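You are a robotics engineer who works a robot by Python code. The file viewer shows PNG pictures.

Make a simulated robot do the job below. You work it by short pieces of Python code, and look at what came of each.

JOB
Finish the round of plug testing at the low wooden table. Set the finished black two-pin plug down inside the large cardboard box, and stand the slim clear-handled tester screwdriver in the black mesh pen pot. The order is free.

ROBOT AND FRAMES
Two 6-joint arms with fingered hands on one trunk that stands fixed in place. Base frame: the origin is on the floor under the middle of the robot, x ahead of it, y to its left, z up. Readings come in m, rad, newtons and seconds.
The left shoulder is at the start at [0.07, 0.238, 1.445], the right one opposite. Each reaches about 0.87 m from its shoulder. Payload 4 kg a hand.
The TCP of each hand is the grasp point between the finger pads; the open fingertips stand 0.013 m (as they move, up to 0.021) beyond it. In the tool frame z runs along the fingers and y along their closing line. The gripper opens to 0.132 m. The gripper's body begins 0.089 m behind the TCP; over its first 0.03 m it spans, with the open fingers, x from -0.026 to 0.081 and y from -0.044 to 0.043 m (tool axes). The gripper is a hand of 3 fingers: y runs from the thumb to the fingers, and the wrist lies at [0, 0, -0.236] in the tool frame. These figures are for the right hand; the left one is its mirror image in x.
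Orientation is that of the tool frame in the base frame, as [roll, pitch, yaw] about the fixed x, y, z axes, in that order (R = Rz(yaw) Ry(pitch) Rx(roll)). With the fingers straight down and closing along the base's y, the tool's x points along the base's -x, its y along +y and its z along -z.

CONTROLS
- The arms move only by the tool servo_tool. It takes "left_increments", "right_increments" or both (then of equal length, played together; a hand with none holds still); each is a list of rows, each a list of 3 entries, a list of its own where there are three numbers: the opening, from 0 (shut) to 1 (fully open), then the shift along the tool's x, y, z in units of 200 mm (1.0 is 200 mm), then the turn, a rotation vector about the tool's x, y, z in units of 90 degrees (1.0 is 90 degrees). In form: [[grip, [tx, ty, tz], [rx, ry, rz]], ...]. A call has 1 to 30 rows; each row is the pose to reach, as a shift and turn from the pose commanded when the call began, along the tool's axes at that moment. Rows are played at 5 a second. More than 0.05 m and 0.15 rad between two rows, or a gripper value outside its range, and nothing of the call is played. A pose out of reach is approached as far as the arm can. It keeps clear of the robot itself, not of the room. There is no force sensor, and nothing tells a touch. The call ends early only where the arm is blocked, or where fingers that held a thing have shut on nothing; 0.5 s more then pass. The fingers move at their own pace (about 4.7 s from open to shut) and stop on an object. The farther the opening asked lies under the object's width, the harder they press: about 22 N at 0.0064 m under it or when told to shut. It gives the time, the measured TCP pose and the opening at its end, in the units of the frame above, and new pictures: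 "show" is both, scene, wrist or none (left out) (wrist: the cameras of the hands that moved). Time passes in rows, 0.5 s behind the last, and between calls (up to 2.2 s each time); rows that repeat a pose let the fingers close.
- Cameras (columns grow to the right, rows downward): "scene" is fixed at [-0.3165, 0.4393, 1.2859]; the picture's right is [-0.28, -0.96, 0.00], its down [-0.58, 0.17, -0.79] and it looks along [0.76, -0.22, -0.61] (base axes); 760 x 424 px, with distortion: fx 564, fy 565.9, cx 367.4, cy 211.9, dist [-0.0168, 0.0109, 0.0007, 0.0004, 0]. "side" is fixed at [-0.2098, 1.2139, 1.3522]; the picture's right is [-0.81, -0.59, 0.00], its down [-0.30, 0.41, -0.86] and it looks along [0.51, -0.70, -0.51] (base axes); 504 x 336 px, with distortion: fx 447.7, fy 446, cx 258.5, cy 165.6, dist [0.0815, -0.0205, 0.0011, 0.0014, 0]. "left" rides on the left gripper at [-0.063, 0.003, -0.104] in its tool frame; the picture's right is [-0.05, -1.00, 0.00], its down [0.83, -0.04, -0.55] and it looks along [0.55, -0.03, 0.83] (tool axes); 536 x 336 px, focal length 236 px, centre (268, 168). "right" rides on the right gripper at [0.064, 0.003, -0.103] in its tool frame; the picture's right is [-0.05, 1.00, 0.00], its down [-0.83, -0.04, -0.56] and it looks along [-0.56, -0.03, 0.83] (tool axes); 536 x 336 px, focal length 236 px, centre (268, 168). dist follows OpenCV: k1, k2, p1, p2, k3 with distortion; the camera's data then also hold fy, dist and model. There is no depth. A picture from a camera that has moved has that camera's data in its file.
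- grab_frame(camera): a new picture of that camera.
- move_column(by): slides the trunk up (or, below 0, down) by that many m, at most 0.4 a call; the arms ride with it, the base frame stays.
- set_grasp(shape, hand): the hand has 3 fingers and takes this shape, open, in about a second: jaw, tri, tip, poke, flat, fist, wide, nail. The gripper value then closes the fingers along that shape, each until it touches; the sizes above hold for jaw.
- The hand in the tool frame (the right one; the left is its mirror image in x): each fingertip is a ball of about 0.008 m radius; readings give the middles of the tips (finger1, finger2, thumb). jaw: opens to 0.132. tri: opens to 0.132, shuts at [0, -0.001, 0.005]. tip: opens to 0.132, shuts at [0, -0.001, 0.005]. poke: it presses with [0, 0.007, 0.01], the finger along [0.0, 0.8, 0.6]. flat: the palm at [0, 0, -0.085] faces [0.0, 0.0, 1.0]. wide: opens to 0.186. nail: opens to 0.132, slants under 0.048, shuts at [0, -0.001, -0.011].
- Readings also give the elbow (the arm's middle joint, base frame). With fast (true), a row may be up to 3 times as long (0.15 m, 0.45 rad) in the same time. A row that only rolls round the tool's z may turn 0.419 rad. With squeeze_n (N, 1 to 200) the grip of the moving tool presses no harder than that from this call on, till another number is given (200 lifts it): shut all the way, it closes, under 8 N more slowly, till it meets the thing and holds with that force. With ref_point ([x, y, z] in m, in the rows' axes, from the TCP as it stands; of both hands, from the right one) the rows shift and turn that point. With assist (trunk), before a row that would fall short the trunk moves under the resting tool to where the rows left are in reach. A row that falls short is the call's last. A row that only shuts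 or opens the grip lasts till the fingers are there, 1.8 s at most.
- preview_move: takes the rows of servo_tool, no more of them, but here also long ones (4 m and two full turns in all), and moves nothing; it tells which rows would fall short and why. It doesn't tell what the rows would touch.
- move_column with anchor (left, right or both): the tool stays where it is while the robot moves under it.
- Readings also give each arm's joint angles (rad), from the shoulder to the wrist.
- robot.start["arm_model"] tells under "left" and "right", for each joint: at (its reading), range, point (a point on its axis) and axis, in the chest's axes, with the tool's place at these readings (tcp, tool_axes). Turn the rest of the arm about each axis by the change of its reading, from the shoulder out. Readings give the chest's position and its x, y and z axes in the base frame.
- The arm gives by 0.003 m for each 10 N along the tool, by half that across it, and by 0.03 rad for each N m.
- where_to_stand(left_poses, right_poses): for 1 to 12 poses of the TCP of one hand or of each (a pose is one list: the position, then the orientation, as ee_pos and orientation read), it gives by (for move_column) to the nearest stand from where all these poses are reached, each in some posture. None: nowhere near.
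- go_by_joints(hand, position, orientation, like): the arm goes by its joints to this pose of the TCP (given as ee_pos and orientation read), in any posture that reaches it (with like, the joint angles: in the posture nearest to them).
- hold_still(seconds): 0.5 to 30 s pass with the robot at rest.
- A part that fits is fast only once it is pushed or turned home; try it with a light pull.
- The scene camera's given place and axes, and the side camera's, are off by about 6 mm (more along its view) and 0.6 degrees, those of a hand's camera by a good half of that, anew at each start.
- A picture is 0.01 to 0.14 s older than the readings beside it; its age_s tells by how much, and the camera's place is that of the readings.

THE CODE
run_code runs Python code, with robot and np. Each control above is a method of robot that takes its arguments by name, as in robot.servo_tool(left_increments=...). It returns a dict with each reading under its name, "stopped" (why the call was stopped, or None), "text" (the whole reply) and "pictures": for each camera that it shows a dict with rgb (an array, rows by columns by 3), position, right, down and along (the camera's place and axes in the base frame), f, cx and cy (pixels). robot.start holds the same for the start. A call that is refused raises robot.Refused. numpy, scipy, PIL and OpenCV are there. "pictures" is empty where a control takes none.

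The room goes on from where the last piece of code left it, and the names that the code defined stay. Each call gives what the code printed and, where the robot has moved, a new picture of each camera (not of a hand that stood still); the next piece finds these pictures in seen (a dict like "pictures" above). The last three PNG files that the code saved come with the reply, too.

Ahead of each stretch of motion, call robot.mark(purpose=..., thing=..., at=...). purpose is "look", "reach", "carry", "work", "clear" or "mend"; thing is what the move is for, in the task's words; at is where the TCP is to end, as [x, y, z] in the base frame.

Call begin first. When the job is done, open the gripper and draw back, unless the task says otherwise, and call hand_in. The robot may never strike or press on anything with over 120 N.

Request:
begin()

```text
The code runs in /workdir/runs/start0.
t: 0.0
left_ee_pos: [0.3276, 0.4039, 0.8487]
left_orientation: [-3.139, -0.001, -3.141]
left_grip_width: 0.1319
left_shape: jaw
left_fingertips: [[-0.0122, 0.0738, 0.005], [0.0123, 0.0744, 0.0054], [0.0002, -0.0751, 0.004]]
left_joint angles: [-0.284, 0.546, 0.0, 1.667, 0.534, -1.37, 1.621]
left_elbow: [0.0226, 0.4042, 1.1732]
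right_ee_pos: [0.3201, -0.1722, 0.773]
right_orientation: [3.14, -0.002, 3.14]
right_grip_width: 0.1318
right_shape: jaw
right_fingertips: [[0.0125, 0.0734, 0.0056], [-0.0119, 0.0731, 0.005], [0.0002, -0.0747, 0.004]]
right_joint angles: [-0.23, -0.173, 0.0, 1.501, -0.176, -1.272, -1.559]
right_elbow: [0.0272, -0.1819, 1.1309]
trunk travel left (down, up): [-0.891, 0.049]
chest position: [0.001, 0.0021, 1.4451]
chest axes: [[1.0, 0.0, -0.001], [0.0, 1.0, -0.0009], [0.001, 0.0009, 1.0]]
at 0 s; pictures: scene, right, left, side
```

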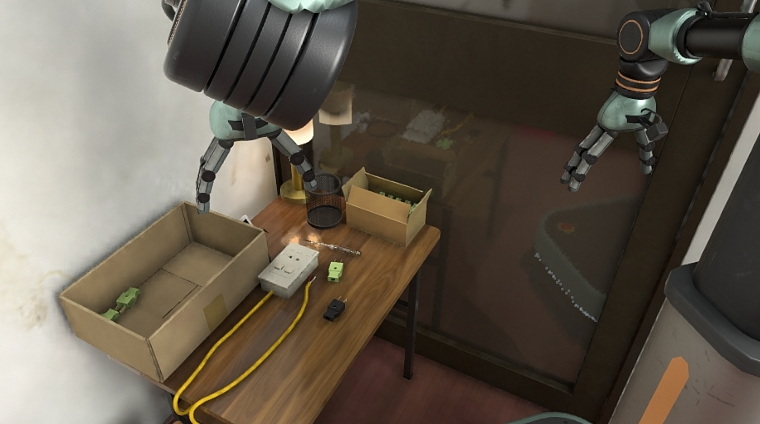

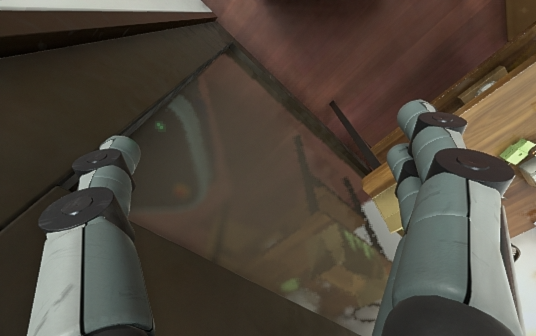

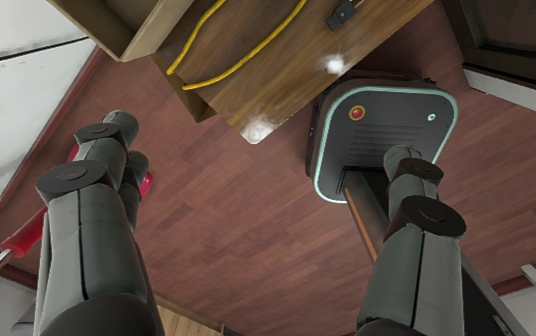

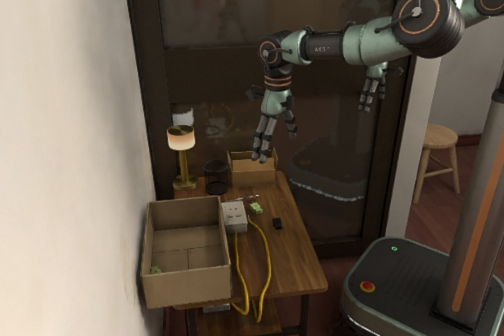

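```python
from PIL import Image
import cv2
print(robot.start.keys())
P=robot.start['pictures']
for k,v in P.items():
    print(k,{a:(b if a!='rgb' else b.shape) for a,b in v.items()})
print(robot.start['arm_model'])
def crop(p,box,s,name):
    im=Image.fromarray(p['rgb']).crop(box); im=im.resize((im.width*s,im.height*s),Image.BICUBIC); im.save(name)
crop(P['scene'],(230,150,450,340),5,'a.png')
crop(P['side'],(130,110,340,320),5,'b.png')
crop(P['left'],(0,0,536,336),2,'c.png')
```

```text
dict_keys(['stopped', 'text', 't', 'left_ee_pos', 'left_orientation', 'left_grip_width', 'left_shape', 'left_fingertips', 'left_joint angles', 'left_elbow', 'right_ee_pos', 'right_orientation', 'right_grip_width', 'right_shape', 'right_fingertips', 'right_joint angles', 'right_elbow', 'trunk travel left (down, up)', 'chest position', 'chest axes', 'pictures', 'arm_model'])
scene {'position': array([-0.3165,  0.4393,  1.2859]), 'right': array([-0.2825, -0.9593,  0.    ]), 'down': array([-0.5842,  0.172 , -0.7931]), 'along': array([ 0.7608, -0.2241, -0.609 ]), 'f': 564.0, 'cx': 367.4, 'cy': 211.9, 'fy': 565.9, 'dist': array([-0.0168,  0.0109,  0.0007,  0.0004,  0.    ]), 'model': 'radial', 'age_s': 0.078, 'rgb': (424, 760, 3)}
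right {'position': array([ 0.2573, -0.1681,  0.8767]), 'right': array([ 5.220e-02,  9.986e-01, -6.000e-04]), 'down': array([ 0.8312, -0.0431,  0.5544]), 'along': array([ 0.5536, -0.0294, -0.8323]), 'f': 235.8, 'cx': 268.0, 'cy': 168.0, 'age_s': 0.024, 'rgb': (336, 536, 3)}
left {'position': array([0.3907, 0.4075, 0.951 ]), 'right': array([ 0.0523, -0.9987,  0.0021]), 'down': array([-0.8298, -0.0423,  0.5565]), 'along': array([-0.5557, -0.0308, -0.8309]), 'f': 235.8, 'cx': 268.0, 'cy': 168.0, 'age_s': 0.042, 'rgb': (336, 536, 3)}
side {'position': array([-0.2098,  1.2139,  1.3522]), 'right': array([-0.8092, -0.5875,  0.    ]), 'down': array([-0.2973,  0.4095, -0.8625]), 'along': array([ 0.5068, -0.6979, -0.506 ]), 'f': 447.7, 'cx': 258.5, 'cy': 165.6, 'fy': 446.0, 'dist': array([ 0.0815, -0.0205,  0.0011,  0.0014,  0.    ]), 'model': 'radial', 'age_s': 0.039, 'rgb': (336, 504, 3)}
{'left': {'at': [-0.28397, 0.54664, 0.0, 1.66714, 0.53442, -1.36956, 1.62176], 'range': [[-1.15192, 2.96706], [-0.40143, 2.56563], [0.0, 0.0], [0.03491, 2.51327], [-2.86234, 2.86234], [-2.00713, 2.00713], [-3.00197, 3.00197]], 'point': [[0.0685, 0.1666, 0.0007], [0.0685, 0.2364, 0.0007], [0.0456, 0.2864, -0.0781], [0.0208, 0.4033, -0.2704], [0.1153, 0.4137, -0.3157], [0.3252, 0.403, -0.3584], [0.3253, 0.4031, -0.4134]], 'axis': [[0.0, -1.0, -0.0009], [0.9603, 0.0002, -0.2791], [0.0, 0.0, 0.0], [-0.1451, -0.8538, -0.4999], [-0.9787, 0.0498, 0.1989], [-0.0511, -0.9987, -0.001], [-0.0011, -0.0009, 1.0]], 'slides': [False, False, False, False, False, False, False], 'tcp': [0.3255, 0.4033, -0.5948], 'tool_axes': [[-1.0, 0.0, -0.0011], [0.0, 1.0, 0.0009], [0.0011, 0.0009, -1.0]]}, 'right': {'at': [-0.22969, -0.17226, 0.0, 1.50186, -0.17541, -1.27304, -1.55823], 'range': [[-1.15192, 2.96706], [-0.40143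, 2.56563], [0.0, 0.0], [0.03491, 2.51327], [-2.86234, 2.86234], [-2.00713, 2.00713], [-3.00197, 3.00197]], 'point': [[0.0685, -0.1692, 0.0004], [0.0685, -0.239, 0.0003], [0.047, -0.2224, -0.092], [0.0261, -0.1837, -0.314], [0.1139, -0.1773, -0.3717], [0.319, -0.1748, -0.4344], [0.3191, -0.1747, -0.4894]], 'axis': [[0.0, -1.0, -0.0009], [-0.974, -0.0002, 0.2267], [0.0, 0.0, 0.0], [-0.0389, -0.985, -0.1679], [0.9563, 0.0121, -0.2923], [0.0123, -0.9999, -0.001], [0.001, 0.001, -1.0]], 'slides': [False, False, False, False, False, False, False], 'tcp': [0.3193, -0.1745, -0.6707], 'tool_axes': [[-1.0, 0.0003, -0.001], [0.0003, 1.0, 0.001], [0.001, 0.001, -1.0]]}}
at 0 s; pictures: a.png, b.png, c.png
```

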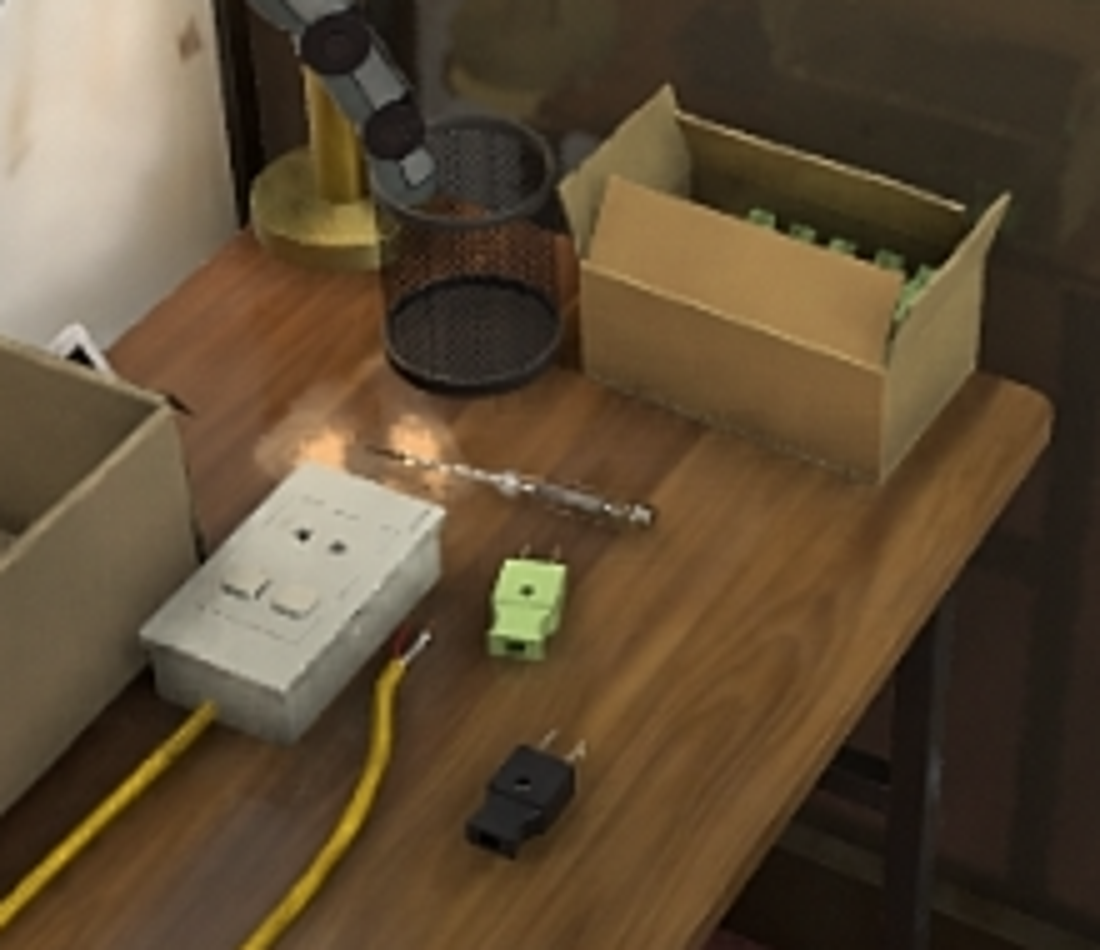

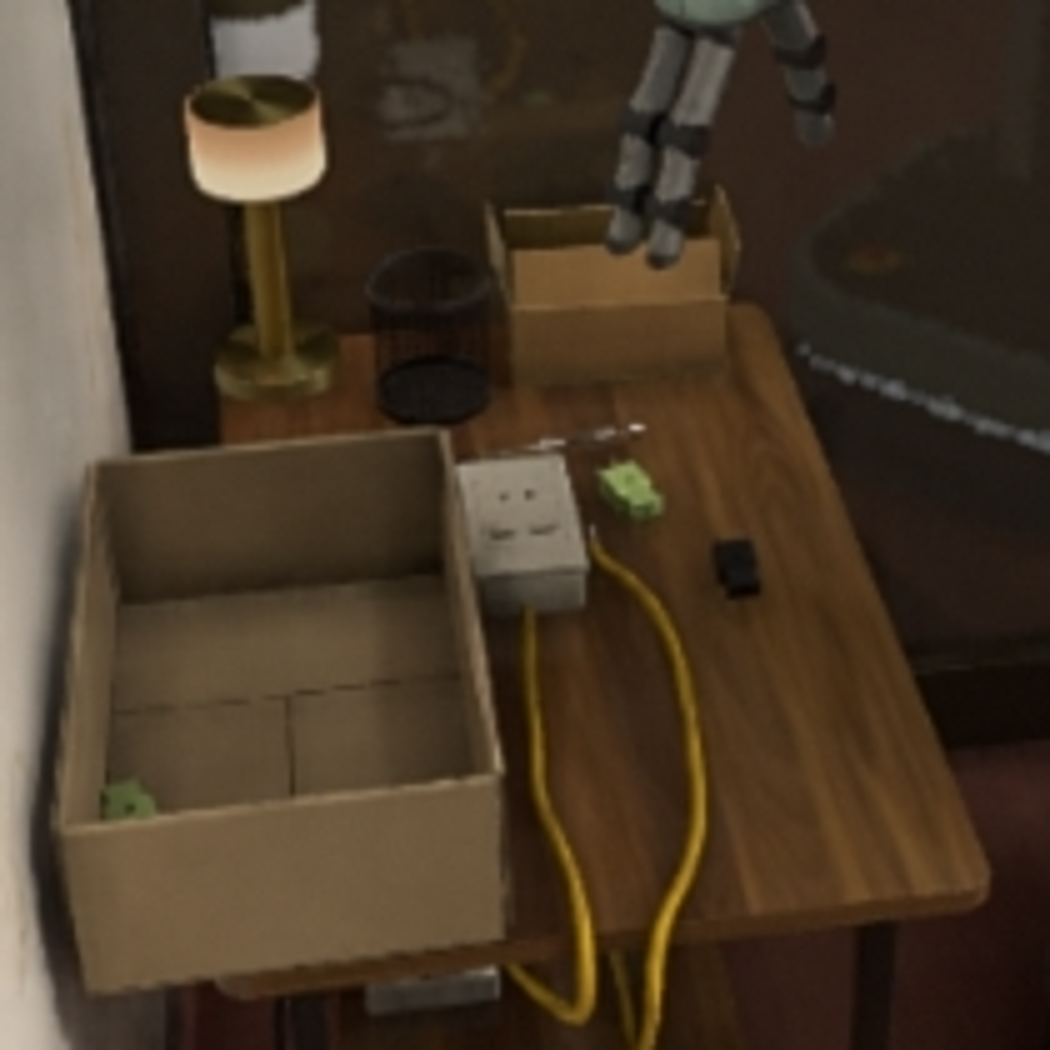

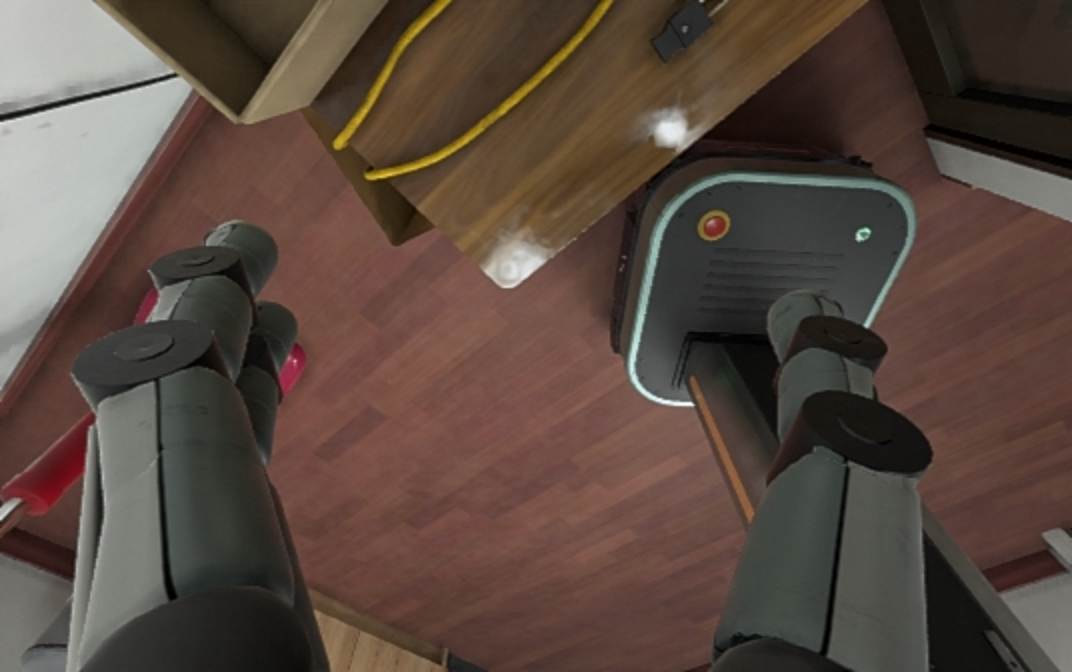

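```python
from scipy.spatial.transform import Rotation as Rot
def K(p): return np.array([[p['f'],0,p['cx']],[0,p.get('fy',p['f']),p['cy']],[0,0,1.]])
def Rm(p): return np.array([p['right'],p['down'],p['along']],float)
def ray(p,uv):
    d=np.array(p.get('dist',np.zeros(5)),float)
    x=cv2.undistortPoints(np.array([[uv]],float),K(p),d)[0,0]
    v=Rm(p).T@np.array([x[0],x[1],1]); return np.array(p['position'],float),v/np.linalg.norm(v)
def proj(p,X):
    X=np.atleast_2d(np.array(X,float)); c=(X-p['position'])@Rm(p).T
    uv,_=cv2.projectPoints(c,np.zeros(3),np.zeros(3),K(p),np.array(p.get('dist',np.zeros(5)),float)); return uv[:,0]
def tri(*obs):
    A=np.zeros((3,3));b=np.zeros(3);rs=[ray(p,uv) for p,uv in obs]
    for o,v in rs:
        M=np.eye(3)-np.outer(v,v);A+=M;b+=M@o
    X=np.linalg.solve(A,b)
    return X,[float(np.linalg.norm(np.cross(X-o,v))) for o,v in rs]
def onz(p,uv,z):
    o,v=ray(p,uv); return o+v*(z-o[2])/v[2]
np.set_printoptions(precision=4,suppress=True)
S,D,L=P['scene'],P['side'],P['left']
a=lambda x,y:(230+x/5-.5,150+y/5-.5)
b=lambda x,y:(130+x/5-.5,110+y/5-.5)
c=lambda x,y:(x/2-.5,y/2-.5)
pts={'plug':[(S,a(524,782)),(D,b(736,560)),(L,c(688,28))],
'green':[(S,a(527,591)),(D,b(628,480))],
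'sd_cap':[(S,a(645,515)),(D,b(637,429))],
'sock1':[(S,a(304,535)),(D,b(504,496))],
'sock2':[(S,a(338,547)),(D,b(530,494))],
'sockcorner':[(S,a(444,510)),(D,b(563,455))],
'potbottom':[(S,a(474,332)),(D,b(433,389))],
'pottop':[(S,a(464,168)),(D,b(429,281))],
'sbox_corner_bottom':[(S,a(881,482)),(D,b(724,372))],
'sbox_corner_top':[(S,a(886,371)),(D,b(726,296))],
'box_c1':[(S,a(170,405)),(D,b(445,430))],
'box_c2':[(S,(186,202)),(D,b(92,465))],
'box_c3':[(S,(59,295)),(D,b(60,830))],
'box_c4':[(S,(148,338)),(D,b(499,774)),(L,c(240,121))],
'table_c':[(D,b(985,890)),(L,c(508,288))],
}
for k,o in pts.items(): print(k,*tri(*o))
```

```text
plug [0.3924 0.2916 0.5106] [0.0032182031779891167, 0.002937913223093906, 0.003033682339372274]
green [0.4903 0.269  0.5141] [0.0008300258024489884, 0.0008300258024492205]
sd_cap [0.5266 0.2101 0.5076] [0.0015670542723578587, 0.001567054272357835]
sock1 [0.5255 0.3507 0.5344] [0.0007814311149319398, 0.0007814311149317217]
sock2 [0.5143 0.3391 0.5343] [0.001143822490605501, 0.0011438224906055526]
sockcorner [0.5231 0.2944 0.535 ] [0.0011772457952156437, 0.0011772457952156294]
potbottom [0.6724 0.2493 0.5038] [0.000900446527286906, 0.0009004465272869605]
pottop [0.6703 0.2499 0.5932] [0.0021758119493212554, 0.0021758119493213027]
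sbox_corner_bottom [0.5268 0.1062 0.4995] [0.001956297938232721, 0.0019562979382329033]
sbox_corner_top [0.5252 0.1074 0.5622] [0.0010479868260956653, 0.0010479868260957507]
box_c1 [0.5316 0.395  0.6061] [0.0009811139612732507, 0.0009811139612733342]
box_c2 [0.6812 0.5342 0.5975] [0.0001772135304098032, 0.00017721353040997192]
box_c3 [0.4633 0.7478 0.6037] [0.00023111755388418215, 0.00023111755388441436]
box_c4 [0.3231 0.6027 0.6054] [0.001094413194487369, 0.002495724048950919, 0.0017010022609136057]
table_c [0.1454 0.4258 0.4893] [0.0001997698418597269, 0.00019976984185980363]
at 0 s; pictures: none, as the robot has not moved
```

```python
def frame(cam):
    r=robot.grab_frame(camera=cam)
    return r['pictures'][cam]
def avg(cam,n=6):
    fs=[frame(cam) for _ in range(n)]
    p=dict(fs[0]); p['rgb']=np.mean([f['rgb'] for f in fs],0).round().astype(np.uint8); return p
S0=avg('scene');D0=avg('side');L0=avg('left',3);R0=avg('right',3)
def ortho(p,z,x0,x1,y0,y1,res,name=None,grid=0.05):
    xs=np.arange(x1,x0,-res);ys=np.arange(y1,y0,-res)
    X,Y=np.meshgrid(xs,ys,indexing='ij')
    uv=proj(p,np.c_[X.ravel(),Y.ravel(),np.full(X.size,z)]).reshape(*X.shape,2).astype(np.float32)
    im=cv2.remap(p['rgb'],uv[...,0],uv[...,1],cv2.INTER_CUBIC)
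    im=np.ascontiguousarray(im)
    if grid:
        for gx in np.arange(np.ceil(x0/grid)*grid,x1,grid):
            r=int(round((x1-gx)/res)); cv2.line(im,(0,r),(12,r),(0,255,255),1); cv2.putText(im,f'{gx:.2f}',(14,r+4),0,.4,(0,255,255))
            for gy in np.arange(np.ceil(y0/grid)*grid,y1,grid):
                cc=int(round((y1-gy)/res)); cv2.circle(im,(cc,r),1,(0,255,255),-1)
        for gy in np.arange(np.ceil(y0/grid)*grid,y1,grid):
            cc=int(round((y1-gy)/res)); cv2.putText(im,f'{gy:.2f}',(cc-14,12),0,.4,(0,255,255))
    if name: Image.fromarray(im).save(name)
    return im
ortho(S0,0.505,0.3,0.8,0.0,0.5,0.0005,'a.png');ortho(D0,0.505,0.3,0.8,0.0,0.5,0.0005,'b.png')
crop(S0,(285,225,375,270),12,'c.png')
```

```text
at 0 s; pictures: a.png, b.png, c.png
```

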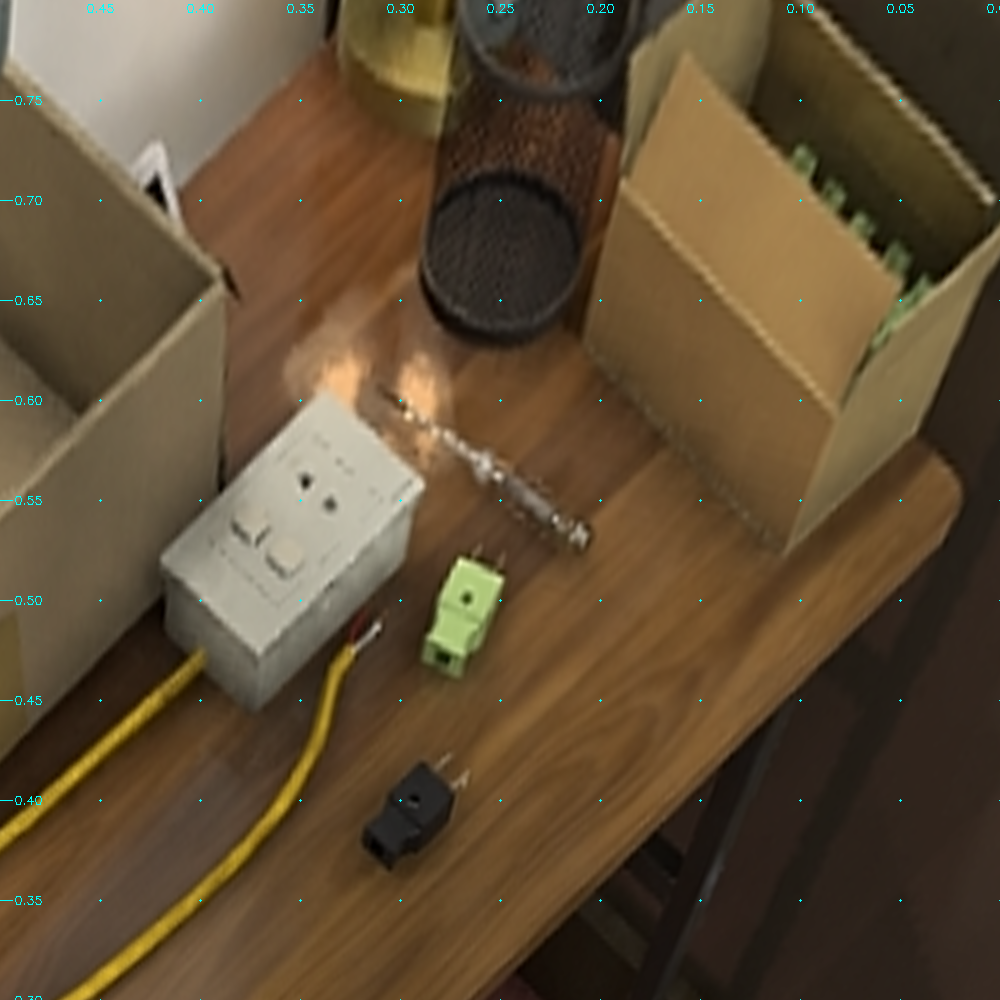

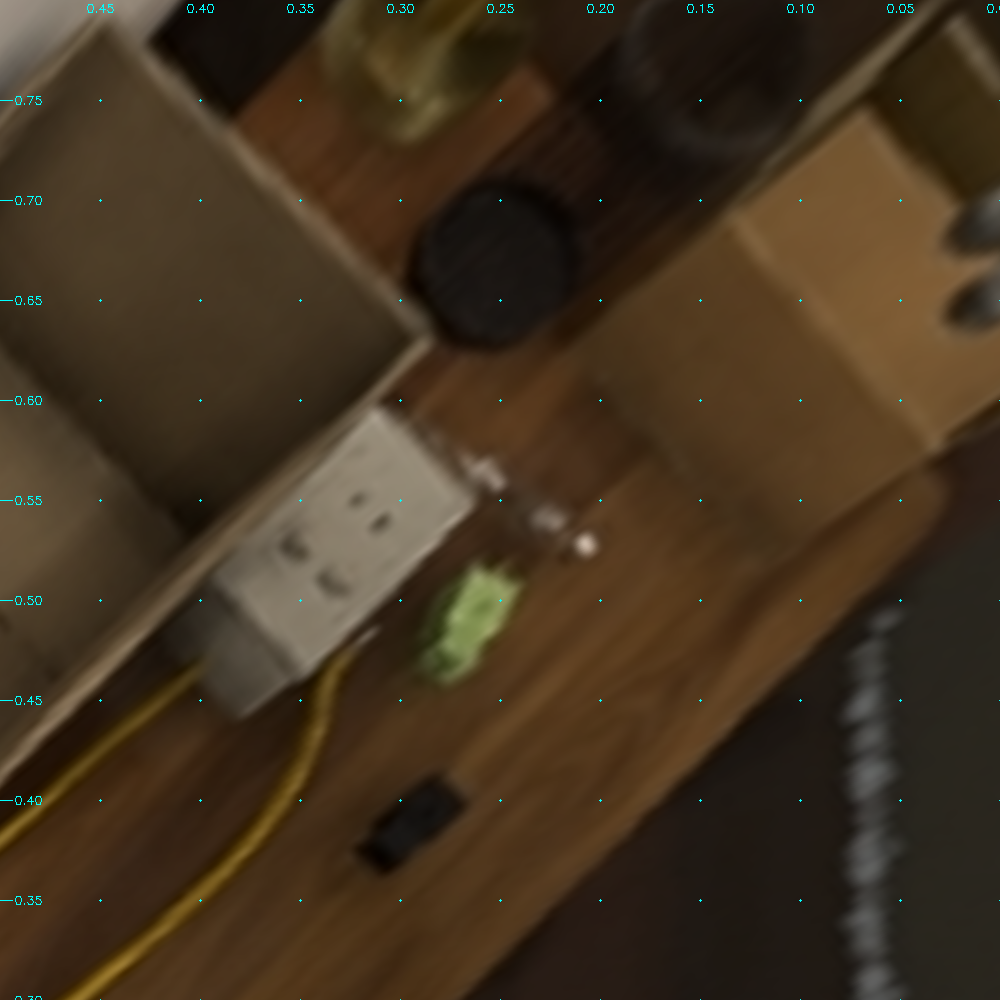

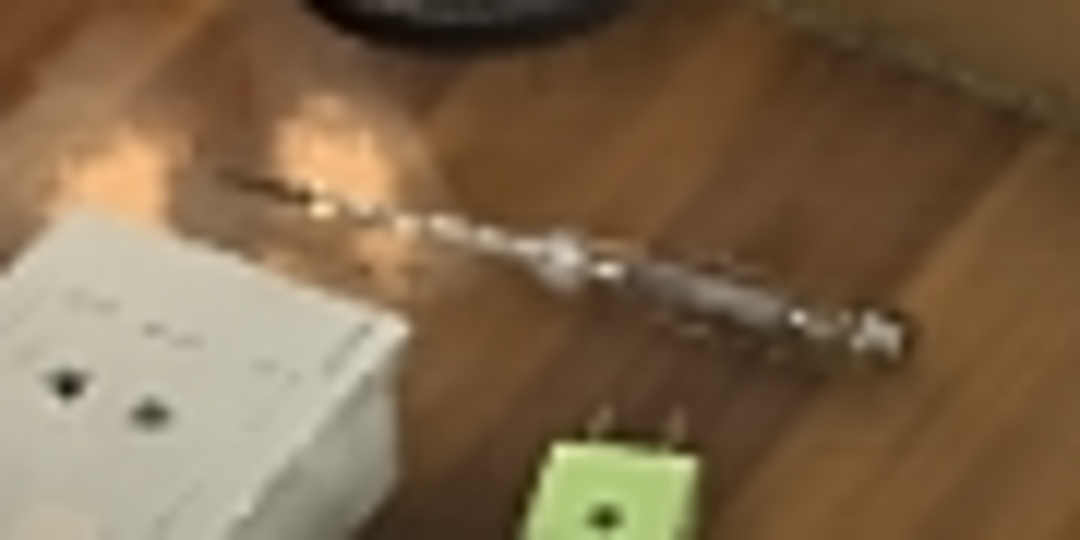

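```python
from scipy.optimize import least_squares
AM=robot.start['arm_model']['left']
def fk(q,cz,full=False):
    T=np.eye(4);pts=[]
    for i in range(7):
        p=np.array(AM['point'][i]);pts.append((T@np.r_[p,1])[:3])
        ax=np.array(AM['axis'][i])
        if np.linalg.norm(ax)<.5: continue
        R=Rot.from_rotvec(ax/np.linalg.norm(ax)*(q[i]-AM['at'][i])).as_matrix()
        M=np.eye(4);M[:3,:3]=R;M[:3,3]=p-R@p;T=T@M
    off=np.array([0.001,0.0021,cz])
    pos=(T@np.r_[AM['tcp'],1])[:3]+off;R=T[:3,:3]@np.array(AM['tool_axes']).T
    return (pos,R,np.array(pts)+off) if full else (pos,R)
idx=[0,1,3,4,5,6];rng=np.array(AM['range'])
def ik(pos,R,cz,q0):
    def f(x):
        q=np.zeros(7);q[idx]=x;p,Rr=fk(q,cz);return np.r_[p-pos,0.3*Rot.from_matrix(Rr@R.T).as_rotvec()]
    x0=np.clip(np.array(q0)[idx],rng[idx,0]+1e-4,rng[idx,1]-1e-4)
    s=least_squares(f,x0,bounds=(rng[idx,0],rng[idx,1]));q=np.zeros(7);q[idx]=s.x;return q,np.linalg.norm(s.fun)
def Rdown(deg):
    t=np.radians(deg);x=np.array([np.cos(t),np.sin(t),0]);z=np.array([0,0,-1.]);return np.c_[x,np.cross(z,x),z]
def Rside(head,pitch):
    h,p=np.radians([head,pitch]);z=np.array([np.cos(h)*np.cos(p),np.sin(h)*np.cos(p),-np.sin(p)]);y=np.array([-np.sin(h),np.cos(h),0]);return np.c_[np.cross(y,z),y,z]
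q0=robot.start['left_joint angles']
poses={'plug_hov':([.392,.293,.60],Rdown(139)),'plug':([.392,.293,.505],Rdown(139)),'mid':([.44,.40,.65],Rdown(139)),'boxh':([.49,.54,.64],Rdown(139)),'box':([.49,.54,.51],Rdown(139)),
'sdh':([.543,.226,.64],Rdown(53.6)),'sd':([.543,.226,.505],Rdown(53.6)),
'poth':([.68,.25,.73],Rside(-20,20)),'pot':([.68,.25,.61],Rside(-20,20)),'poth0':([.68,.25,.73],Rside(0,20)),'pot0':([.68,.25,.61],Rside(0,20))}
for cz in (1.2,1.1,1.07,1.045):
    print(cz)
    for k,(p,R) in poses.items():
        q,e=ik(np.array(p),R,cz,q0);print('  ',k,q.round(2),round(e,4),fk(q,cz,True)[2][3].round(2))
eul=lambda R:Rot.from_matrix(R).as_euler('xyz').tolist()
print(robot.where_to_stand(left_poses=[list(p)+eul(R) for p,R in poses.values()])['text'])
print('lamp base',tri((S,a(330,200)),(D,b(277,355))))
print('lamp shade bottom',tri((S,(297,136)),(D,b(260,170))))
for uv in [(380,335),(470,372),(575,412)]: print('door floor',onz(S,uv,0))
for uv in [(215,20),(232,48),(365,178)]: print('door floor R',onz(R0,uv,0))
crop(S0,(0,0,760,424),2,'a.png');crop(D0,(0,0,504,336),3,'b.png');crop(R0,(0,0,536,336),2,'c.png')
```

```text
1.2
   plug_hov [-0.07  0.16  0.    1.58  0.16 -1.52  0.86] 0.0 [0.08 0.29 0.88]
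   plug [ 0.03  0.11  0.    1.17  0.12 -1.2   0.81] 0.0 [0.11 0.28 0.88]
   mid [ 0.09  0.44  0.    1.47  0.43 -1.57  0.81] 0.0 [0.13 0.37 0.91]
   boxh [ 0.46  0.56  0.    0.78  0.51 -1.35  0.46] 0.0 [0.22 0.41 0.97]
   box [ 0.63  0.45  0.    0.19  0.45 -0.85  0.29] 0.0432 [0.26 0.38 0.98]
   sdh [ 0.43 -0.03  0.    1.1  -0.02 -1.52 -0.62] 0.0 [0.23 0.23 0.92]
   sd [ 0.7  -0.02  0.    0.19 -0.02 -0.86 -0.61] 0.0183 [0.3  0.23 0.97]
   poth [ 0.22  0.18  0.    1.15  1.34 -0.44  0.3 ] 0.0 [0.17 0.3  0.9 ]
   pot [ 0.58  0.13  0.    0.19  2.34 -0.6  -0.91] 0.0145 [0.27 0.28 0.95]
   poth0 [ 0.16  0.02  0.    1.25  0.06 -0.19  1.53] 0.0 [0.15 0.25 0.89]
   pot0 [ 0.56  0.02  0.    0.19 -0.03  0.47  1.61] 0.0021 [0.26 0.24 0.94]
1.1
   plug_hov [-0.06  0.22  0.    1.89  0.23 -1.82  0.93] 0.0 [0.08 0.31 0.79]
   plug [-0.07  0.16  0.    1.6   0.16 -1.53  0.86] 0.0 [0.08 0.29 0.78]
   mid [ 0.1   0.57  0.    1.73  0.59 -1.81  0.95] 0.0 [0.13 0.41 0.84]
   boxh [ 0.38  0.69  0.    1.17  0.64 -1.63  0.6 ] 0.0 [0.19 0.44 0.88]
   box [ 0.54  0.52  0.    0.57  0.47 -1.22  0.39] 0.0 [0.24 0.4  0.88]
   sdh [ 0.43 -0.03  0.    1.41 -0.03 -1.84 -0.63] 0.0 [0.23 0.23 0.82]
   sd [ 0.46 -0.02  0.    0.94 -0.02 -1.39 -0.62] 0.0 [0.24 0.23 0.83]
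   poth [ 0.18  0.24  0.    1.52  0.87 -0.59  0.89] 0.0 [0.15 0.31 0.8 ]
   pot [ 0.25  0.17  0.    1.05  1.49 -0.43  0.13] 0.0 [0.18 0.29 0.8 ]
   poth0 [ 0.13  0.03  0.    1.61  0.03 -0.52  1.57] 0.0 [0.14 0.25 0.79]
   pot0 [ 0.18  0.02  0.    1.16  0.1  -0.12  1.49] 0.0 [0.16 0.25 0.79]
1.07
   plug_hov [-0.05  0.24  0.    1.97  0.26 -1.91  0.95] 0.0 [0.09 0.32 0.76]
   plug [-0.08  0.18  0.    1.7   0.18 -1.62  0.88] 0.0 [0.08 0.3  0.75]
   mid [ 0.13  0.61  0.    1.79  0.64 -1.88  0.99] 0.0 [0.13 0.42 0.81]
   boxh [ 0.38  0.73  0.    1.24  0.68 -1.7   0.63] 0.0 [0.19 0.45 0.86]
   box [ 0.46  0.56  0.    0.78  0.51 -1.35  0.46] 0.0 [0.22 0.41 0.84]
   sdh [ 0.45 -0.03  0.    1.47 -0.03 -1.92 -0.63] 0.0 [0.24 0.23 0.8 ]
   sd [ 0.43 -0.03  0.    1.08 -0.02 -1.51 -0.62] 0.0 [0.23 0.23 0.79]
   poth [ 0.19  0.26  0.    1.6   0.8  -0.66  1.  ] 0.0 [0.16 0.32 0.77]
   pot [ 0.21  0.19  0.    1.19  1.27 -0.45  0.38] 0.0 [0.17 0.3  0.77]
   poth0 [ 0.14  0.04  0.    1.69  0.03 -0.61  1.58] 0.0 [0.15 0.25 0.76]
   pot0 [ 0.15  0.03  0.    1.29  0.06 -0.23  1.54] 0.0 [0.15 0.25 0.76]
1.045
   plug_hov [-0.02  0.26  0.    2.02  0.29 -1.99  0.98] 0.0 [0.09 0.32 0.74]
   plug [-0.08  0.19  0.    1.78  0.19 -1.7   0.9 ] 0.0 [0.08 0.3  0.73]
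   mid [ 0.15  0.65  0.    1.83  0.69 -1.93  1.02] 0.0 [0.14 0.43 0.8 ]
   boxh [ 0.39  0.76  0.    1.29  0.71 -1.75  0.66] 0.0 [0.19 0.46 0.84]
   box [ 0.42  0.59  0.    0.91  0.54 -1.43  0.5 ] 0.0 [0.21 0.42 0.82]
   sdh [ 0.47 -0.03  0.    1.52 -0.03 -1.99 -0.63] 0.0 [0.24 0.23 0.77]
   sd [ 0.42 -0.03  0.    1.17 -0.02 -1.59 -0.62] 0.0 [0.23 0.23 0.77]
   poth [ 0.2   0.27  0.    1.66  0.76 -0.71  1.08] 0.0 [0.16 0.33 0.75]
   pot [ 0.19  0.2   0.    1.3   1.13 -0.48  0.56] 0.0 [0.16 0.3  0.74]
   poth0 [ 0.16  0.04  0.    1.75  0.03 -0.69  1.58] 0.0 [0.15 0.25 0.73]
   pot0 [ 0.14  0.03  0.    1.39  0.04 -0.31  1.56] 0.0 [0.14 0.25 0.73]
by: -0.4
lamp base (array([0.7749, 0.2948, 0.5166]), [0.0004460865585603203, 0.00044608655856031714])
lamp shade bottom (array([0.7915, 0.278 , 0.6495]), [0.00023181603757641716, 0.00023181603757664636])
door floor [0.7157 0.0969 0.    ]
door floor [ 0.5226 -0.1007  0.    ]
door floor [ 0.3329 -0.3078  0.    ]
door floor R [ 0.2723 -0.3366  0.    ]
door floor R [ 0.3538 -0.2939  0.    ]
door floor R [0.9187 0.2432 0.    ]
at 0 s; pictures: scene, side, a.png, b.png, c.png
```

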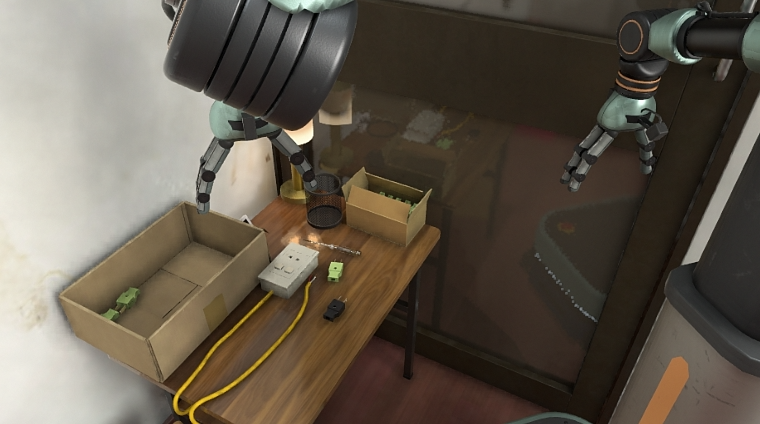

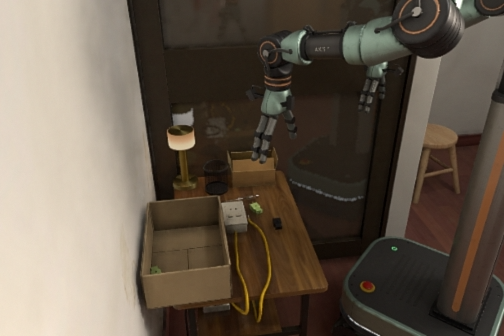

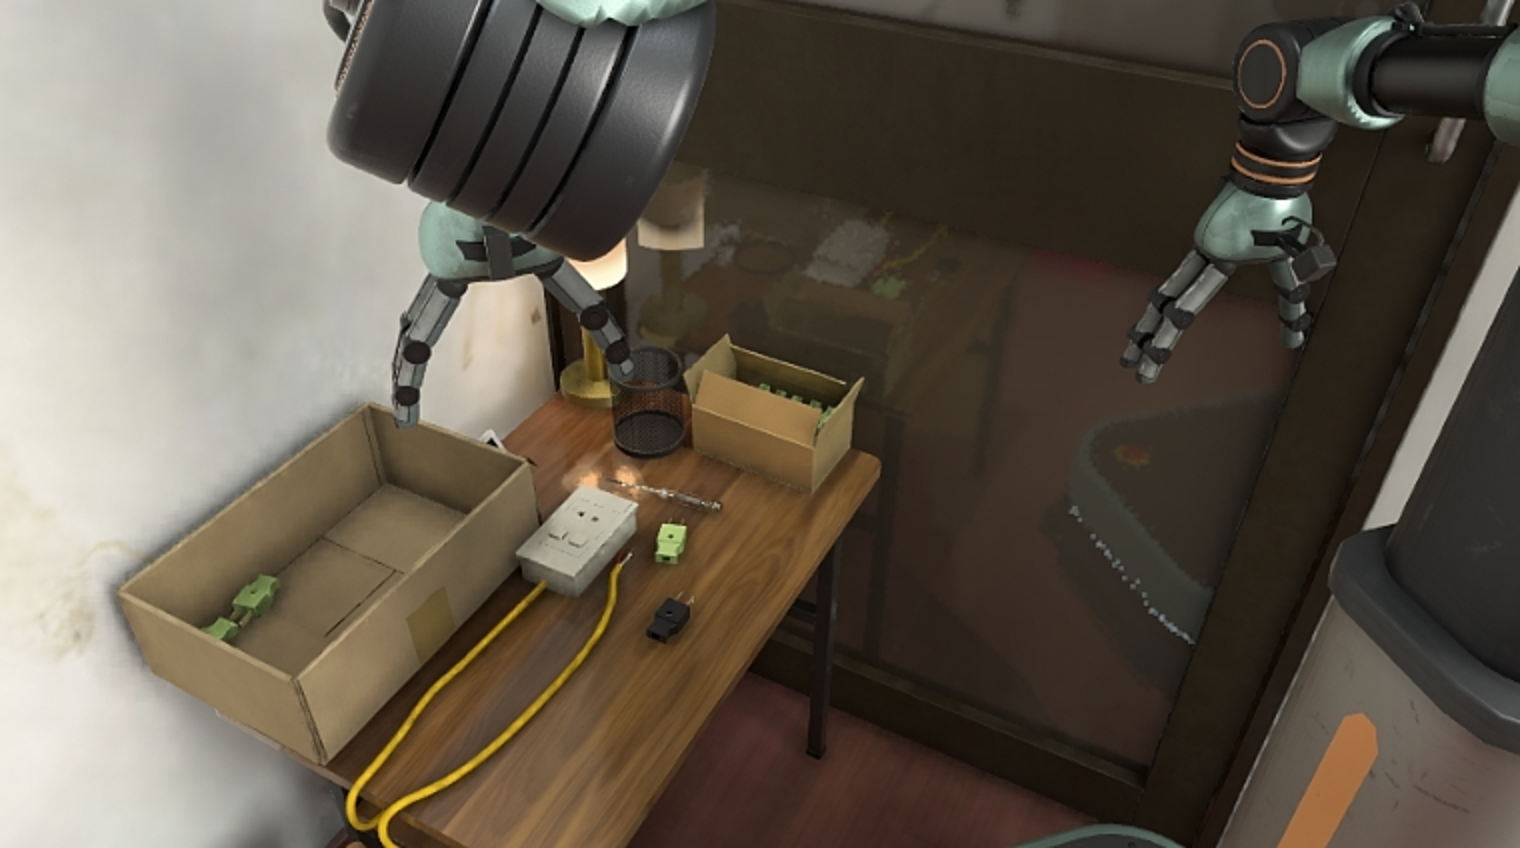

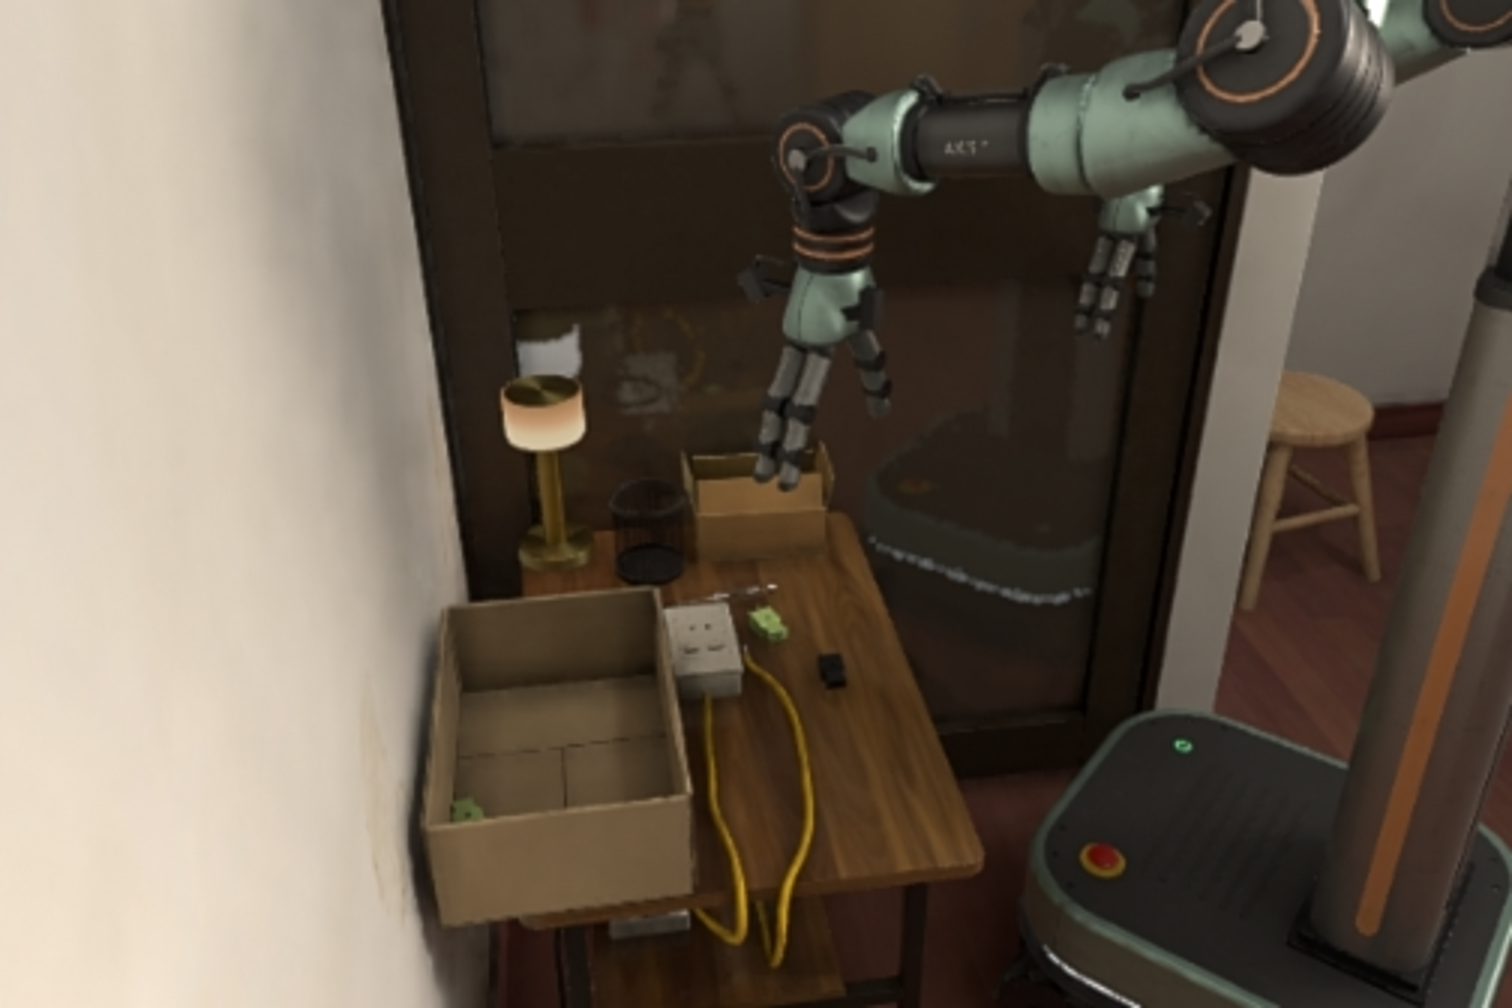

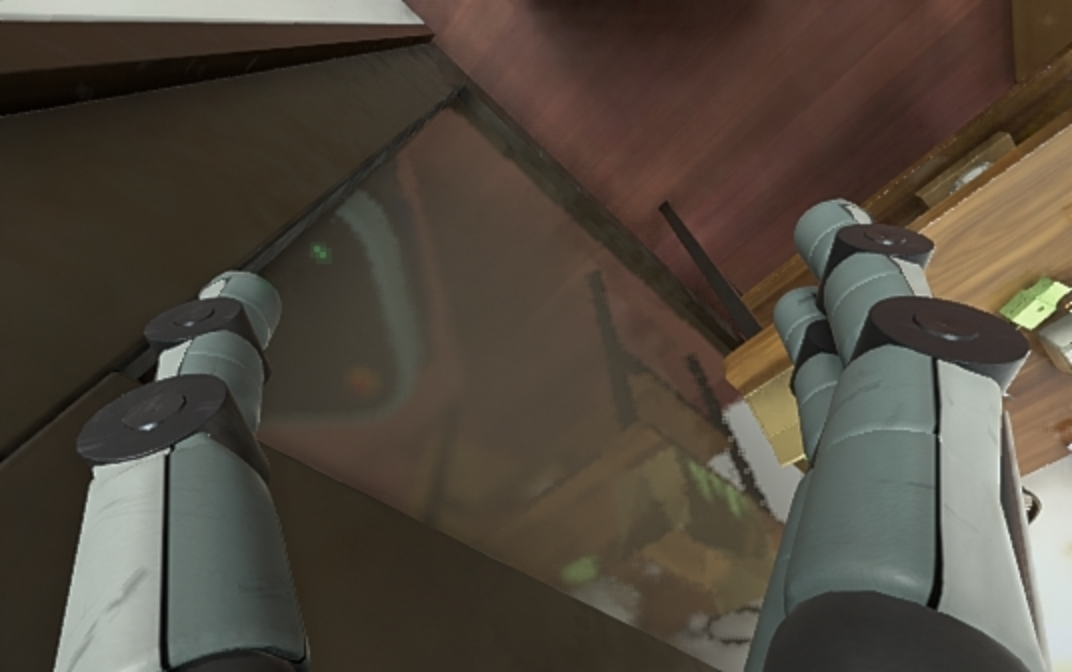

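```python
crop(S0,(600,0,760,130),7,'a.png')
ims=[ortho(p,0.511,0.35,0.44,0.25,0.34,0.0002,grid=0.02) for p in (S0,D0,L0)]
im=np.hstack(ims);Image.fromarray((255*(im/255.)**0.6).astype(np.uint8)).save('b.png')
```

```text
at 0 s; pictures: a.png, b.png
```

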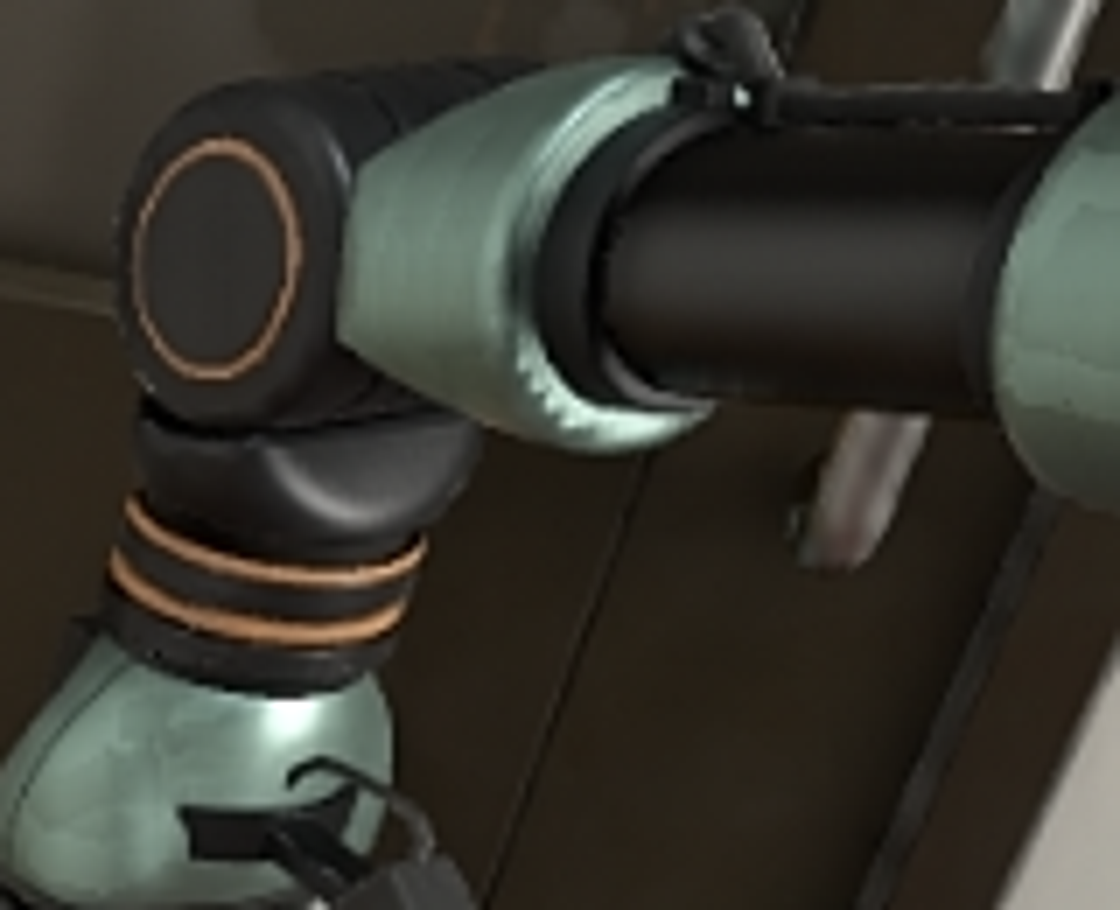

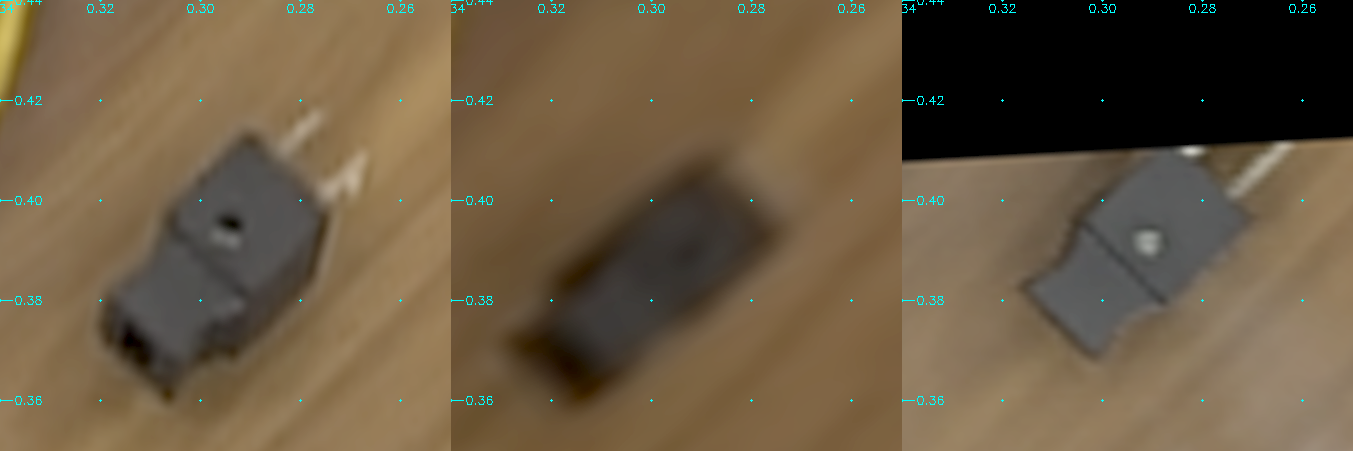

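```python
from scipy.spatial.transform import Slerp
from scipy.interpolate import CubicSpline, PchipInterpolator
def pose(r): return np.array(r['left_ee_pos']),Rot.from_euler('xyz',r['left_orientation']).as_matrix()
cmd=list(pose(robot.start)); last=robot.start
def rows_of(path):
    p0,R0_=cmd
    return [[float(g),(R0_.T@(np.array(p)-p0)/0.2).tolist(),(Rot.from_matrix(R0_.T@R).as_rotvec()/(np.pi/2)).tolist()] for p,R,g in path]
def show(r):
    for k in ('stopped','t','left_ee_pos','left_orientation','left_grip_width','left_fingertips','left_joint angles','right_ee_pos','chest position'): print(k,r.get(k))
def play(path,**kw):
    global last
    r=robot.servo_tool(left_increments=rows_of(path),**kw);last=r
    cmd[0],cmd[1]=np.array(path[-1][0],float),path[-1][1]
    print(r['text']);return r
def line(p1,R1,g,n,p0=None,R0_=None,ease=True):
    p0=cmd[0] if p0 is None else np.array(p0);R0_=cmd[1] if R0_ is None else R0_
    sl=Slerp([0,1],Rot.from_matrix([R0_,R1]));out=[]
    for i in range(1,n+1):
        t=i/n;s=(0.5*t+0.5*(3*t*t-2*t**3)) if ease else t
        s=min(s,1.)
        out.append((p0+(np.array(p1)-p0)*s,sl(s).as_matrix(),g))
    return out
robot.mark(purpose='reach',thing='black two-pin plug',at=[0.391,0.292,0.505])
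r=robot.set_grasp(shape='nail',hand='left');show(r)
r=play(line([0.391,0.292,0.849],Rdown(135),0.036/0.132,9))
r=robot.move_column(by=-0.28);print(r['text']);last=r
cmd[0]=cmd[0]+[0,0,-0.28]
```

```text
stopped None
t 0.9
left_ee_pos [0.3272, 0.4039, 0.8485]
left_orientation [-3.138, -0.001, -3.141]
left_grip_width 0.1319
left_fingertips [[-0.0122, 0.0738, 0.005], [0.0123, 0.0744, 0.0054], [0.0002, -0.0751, 0.004]]
left_joint angles [-0.284, 0.548, 0.0, 1.667, 0.536, -1.37, 1.621]
right_ee_pos [0.3202, -0.1723, 0.7728]
chest position [0.001, 0.0021, 1.4451]
t: 3.8
left_ee_pos: [0.3909, 0.2927, 0.8484]
left_orientation: [-3.139, -0.001, 2.36]
left_grip_width: 0.0341
left_shape: nail
left_fingertips: [[-0.0117, 0.0237, -0.0107], [0.0126, 0.024, -0.0114], [-0.0002, -0.0251, -0.0136]]
left_joint angles: [-0.079, 0.161, 0.0, 1.613, 0.161, -1.534, 0.796]
left_elbow: [0.0771, 0.2913, 1.1271]
right_ee_pos: [0.3201, -0.1727, 0.7727]
right_orientation: [-3.141, -0.002, 3.14]
right_grip_width: 0.1318
right_shape: jaw
right_fingertips: [[0.0125, 0.0734, 0.0056], [-0.0119, 0.0731, 0.005], [0.0002, -0.0747, 0.004]]
right_joint angles: [-0.229, -0.173, 0.0, 1.501, -0.176, -1.274, -1.559]
right_elbow: [0.0274, -0.1832, 1.1292]
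left joints allow a turn about the tool's z of: [3.665, -2.094]
trunk travel left (down, up): [-0.891, 0.049]
chest position: [0.0022, 0.0011, 1.4448]
chest axes: [[1.0, 0.0, -0.0013], [0.0, 1.0, -0.0004], [0.0013, 0.0004, 1.0]]
t: 7.6
left_ee_pos: [0.3896, 0.292, 0.5705]
left_orientation: [-3.139, -0.001, 2.36]
left_grip_width: 0.0346
left_shape: nail
left_fingertips: [[-0.012, 0.0259, -0.0106], [0.0125, 0.027, -0.0112], [-0.0008, -0.0282, -0.0125]]
left_joint angles: [-0.082, 0.162, 0.0, 1.623, 0.162, -1.541, 0.798]
left_elbow: [0.0736, 0.2873, 0.8475]
right_ee_pos: [0.3209, -0.1738, 0.4946]
right_orientation: [-3.141, -0.002, 3.14]
right_grip_width: 0.1318
right_shape: jaw
right_fingertips: [[0.0125, 0.0734, 0.0056], [-0.0119, 0.0731, 0.005], [0.0002, -0.0747, 0.004]]
right_joint angles: [-0.232, -0.173, 0.0, 1.508, -0.176, -1.278, -1.559]
right_elbow: [0.0276, -0.1819, 0.8485]
trunk travel left (down, up): [-0.611, 0.329]
chest position: [0.0012, 0.0009, 1.163]
chest axes: [[1.0, 0.0, -0.0012], [0.0, 1.0, -0.0005], [0.0012, 0.0005, 1.0]]
at 8 s; pictures: scene, right, left, side
```

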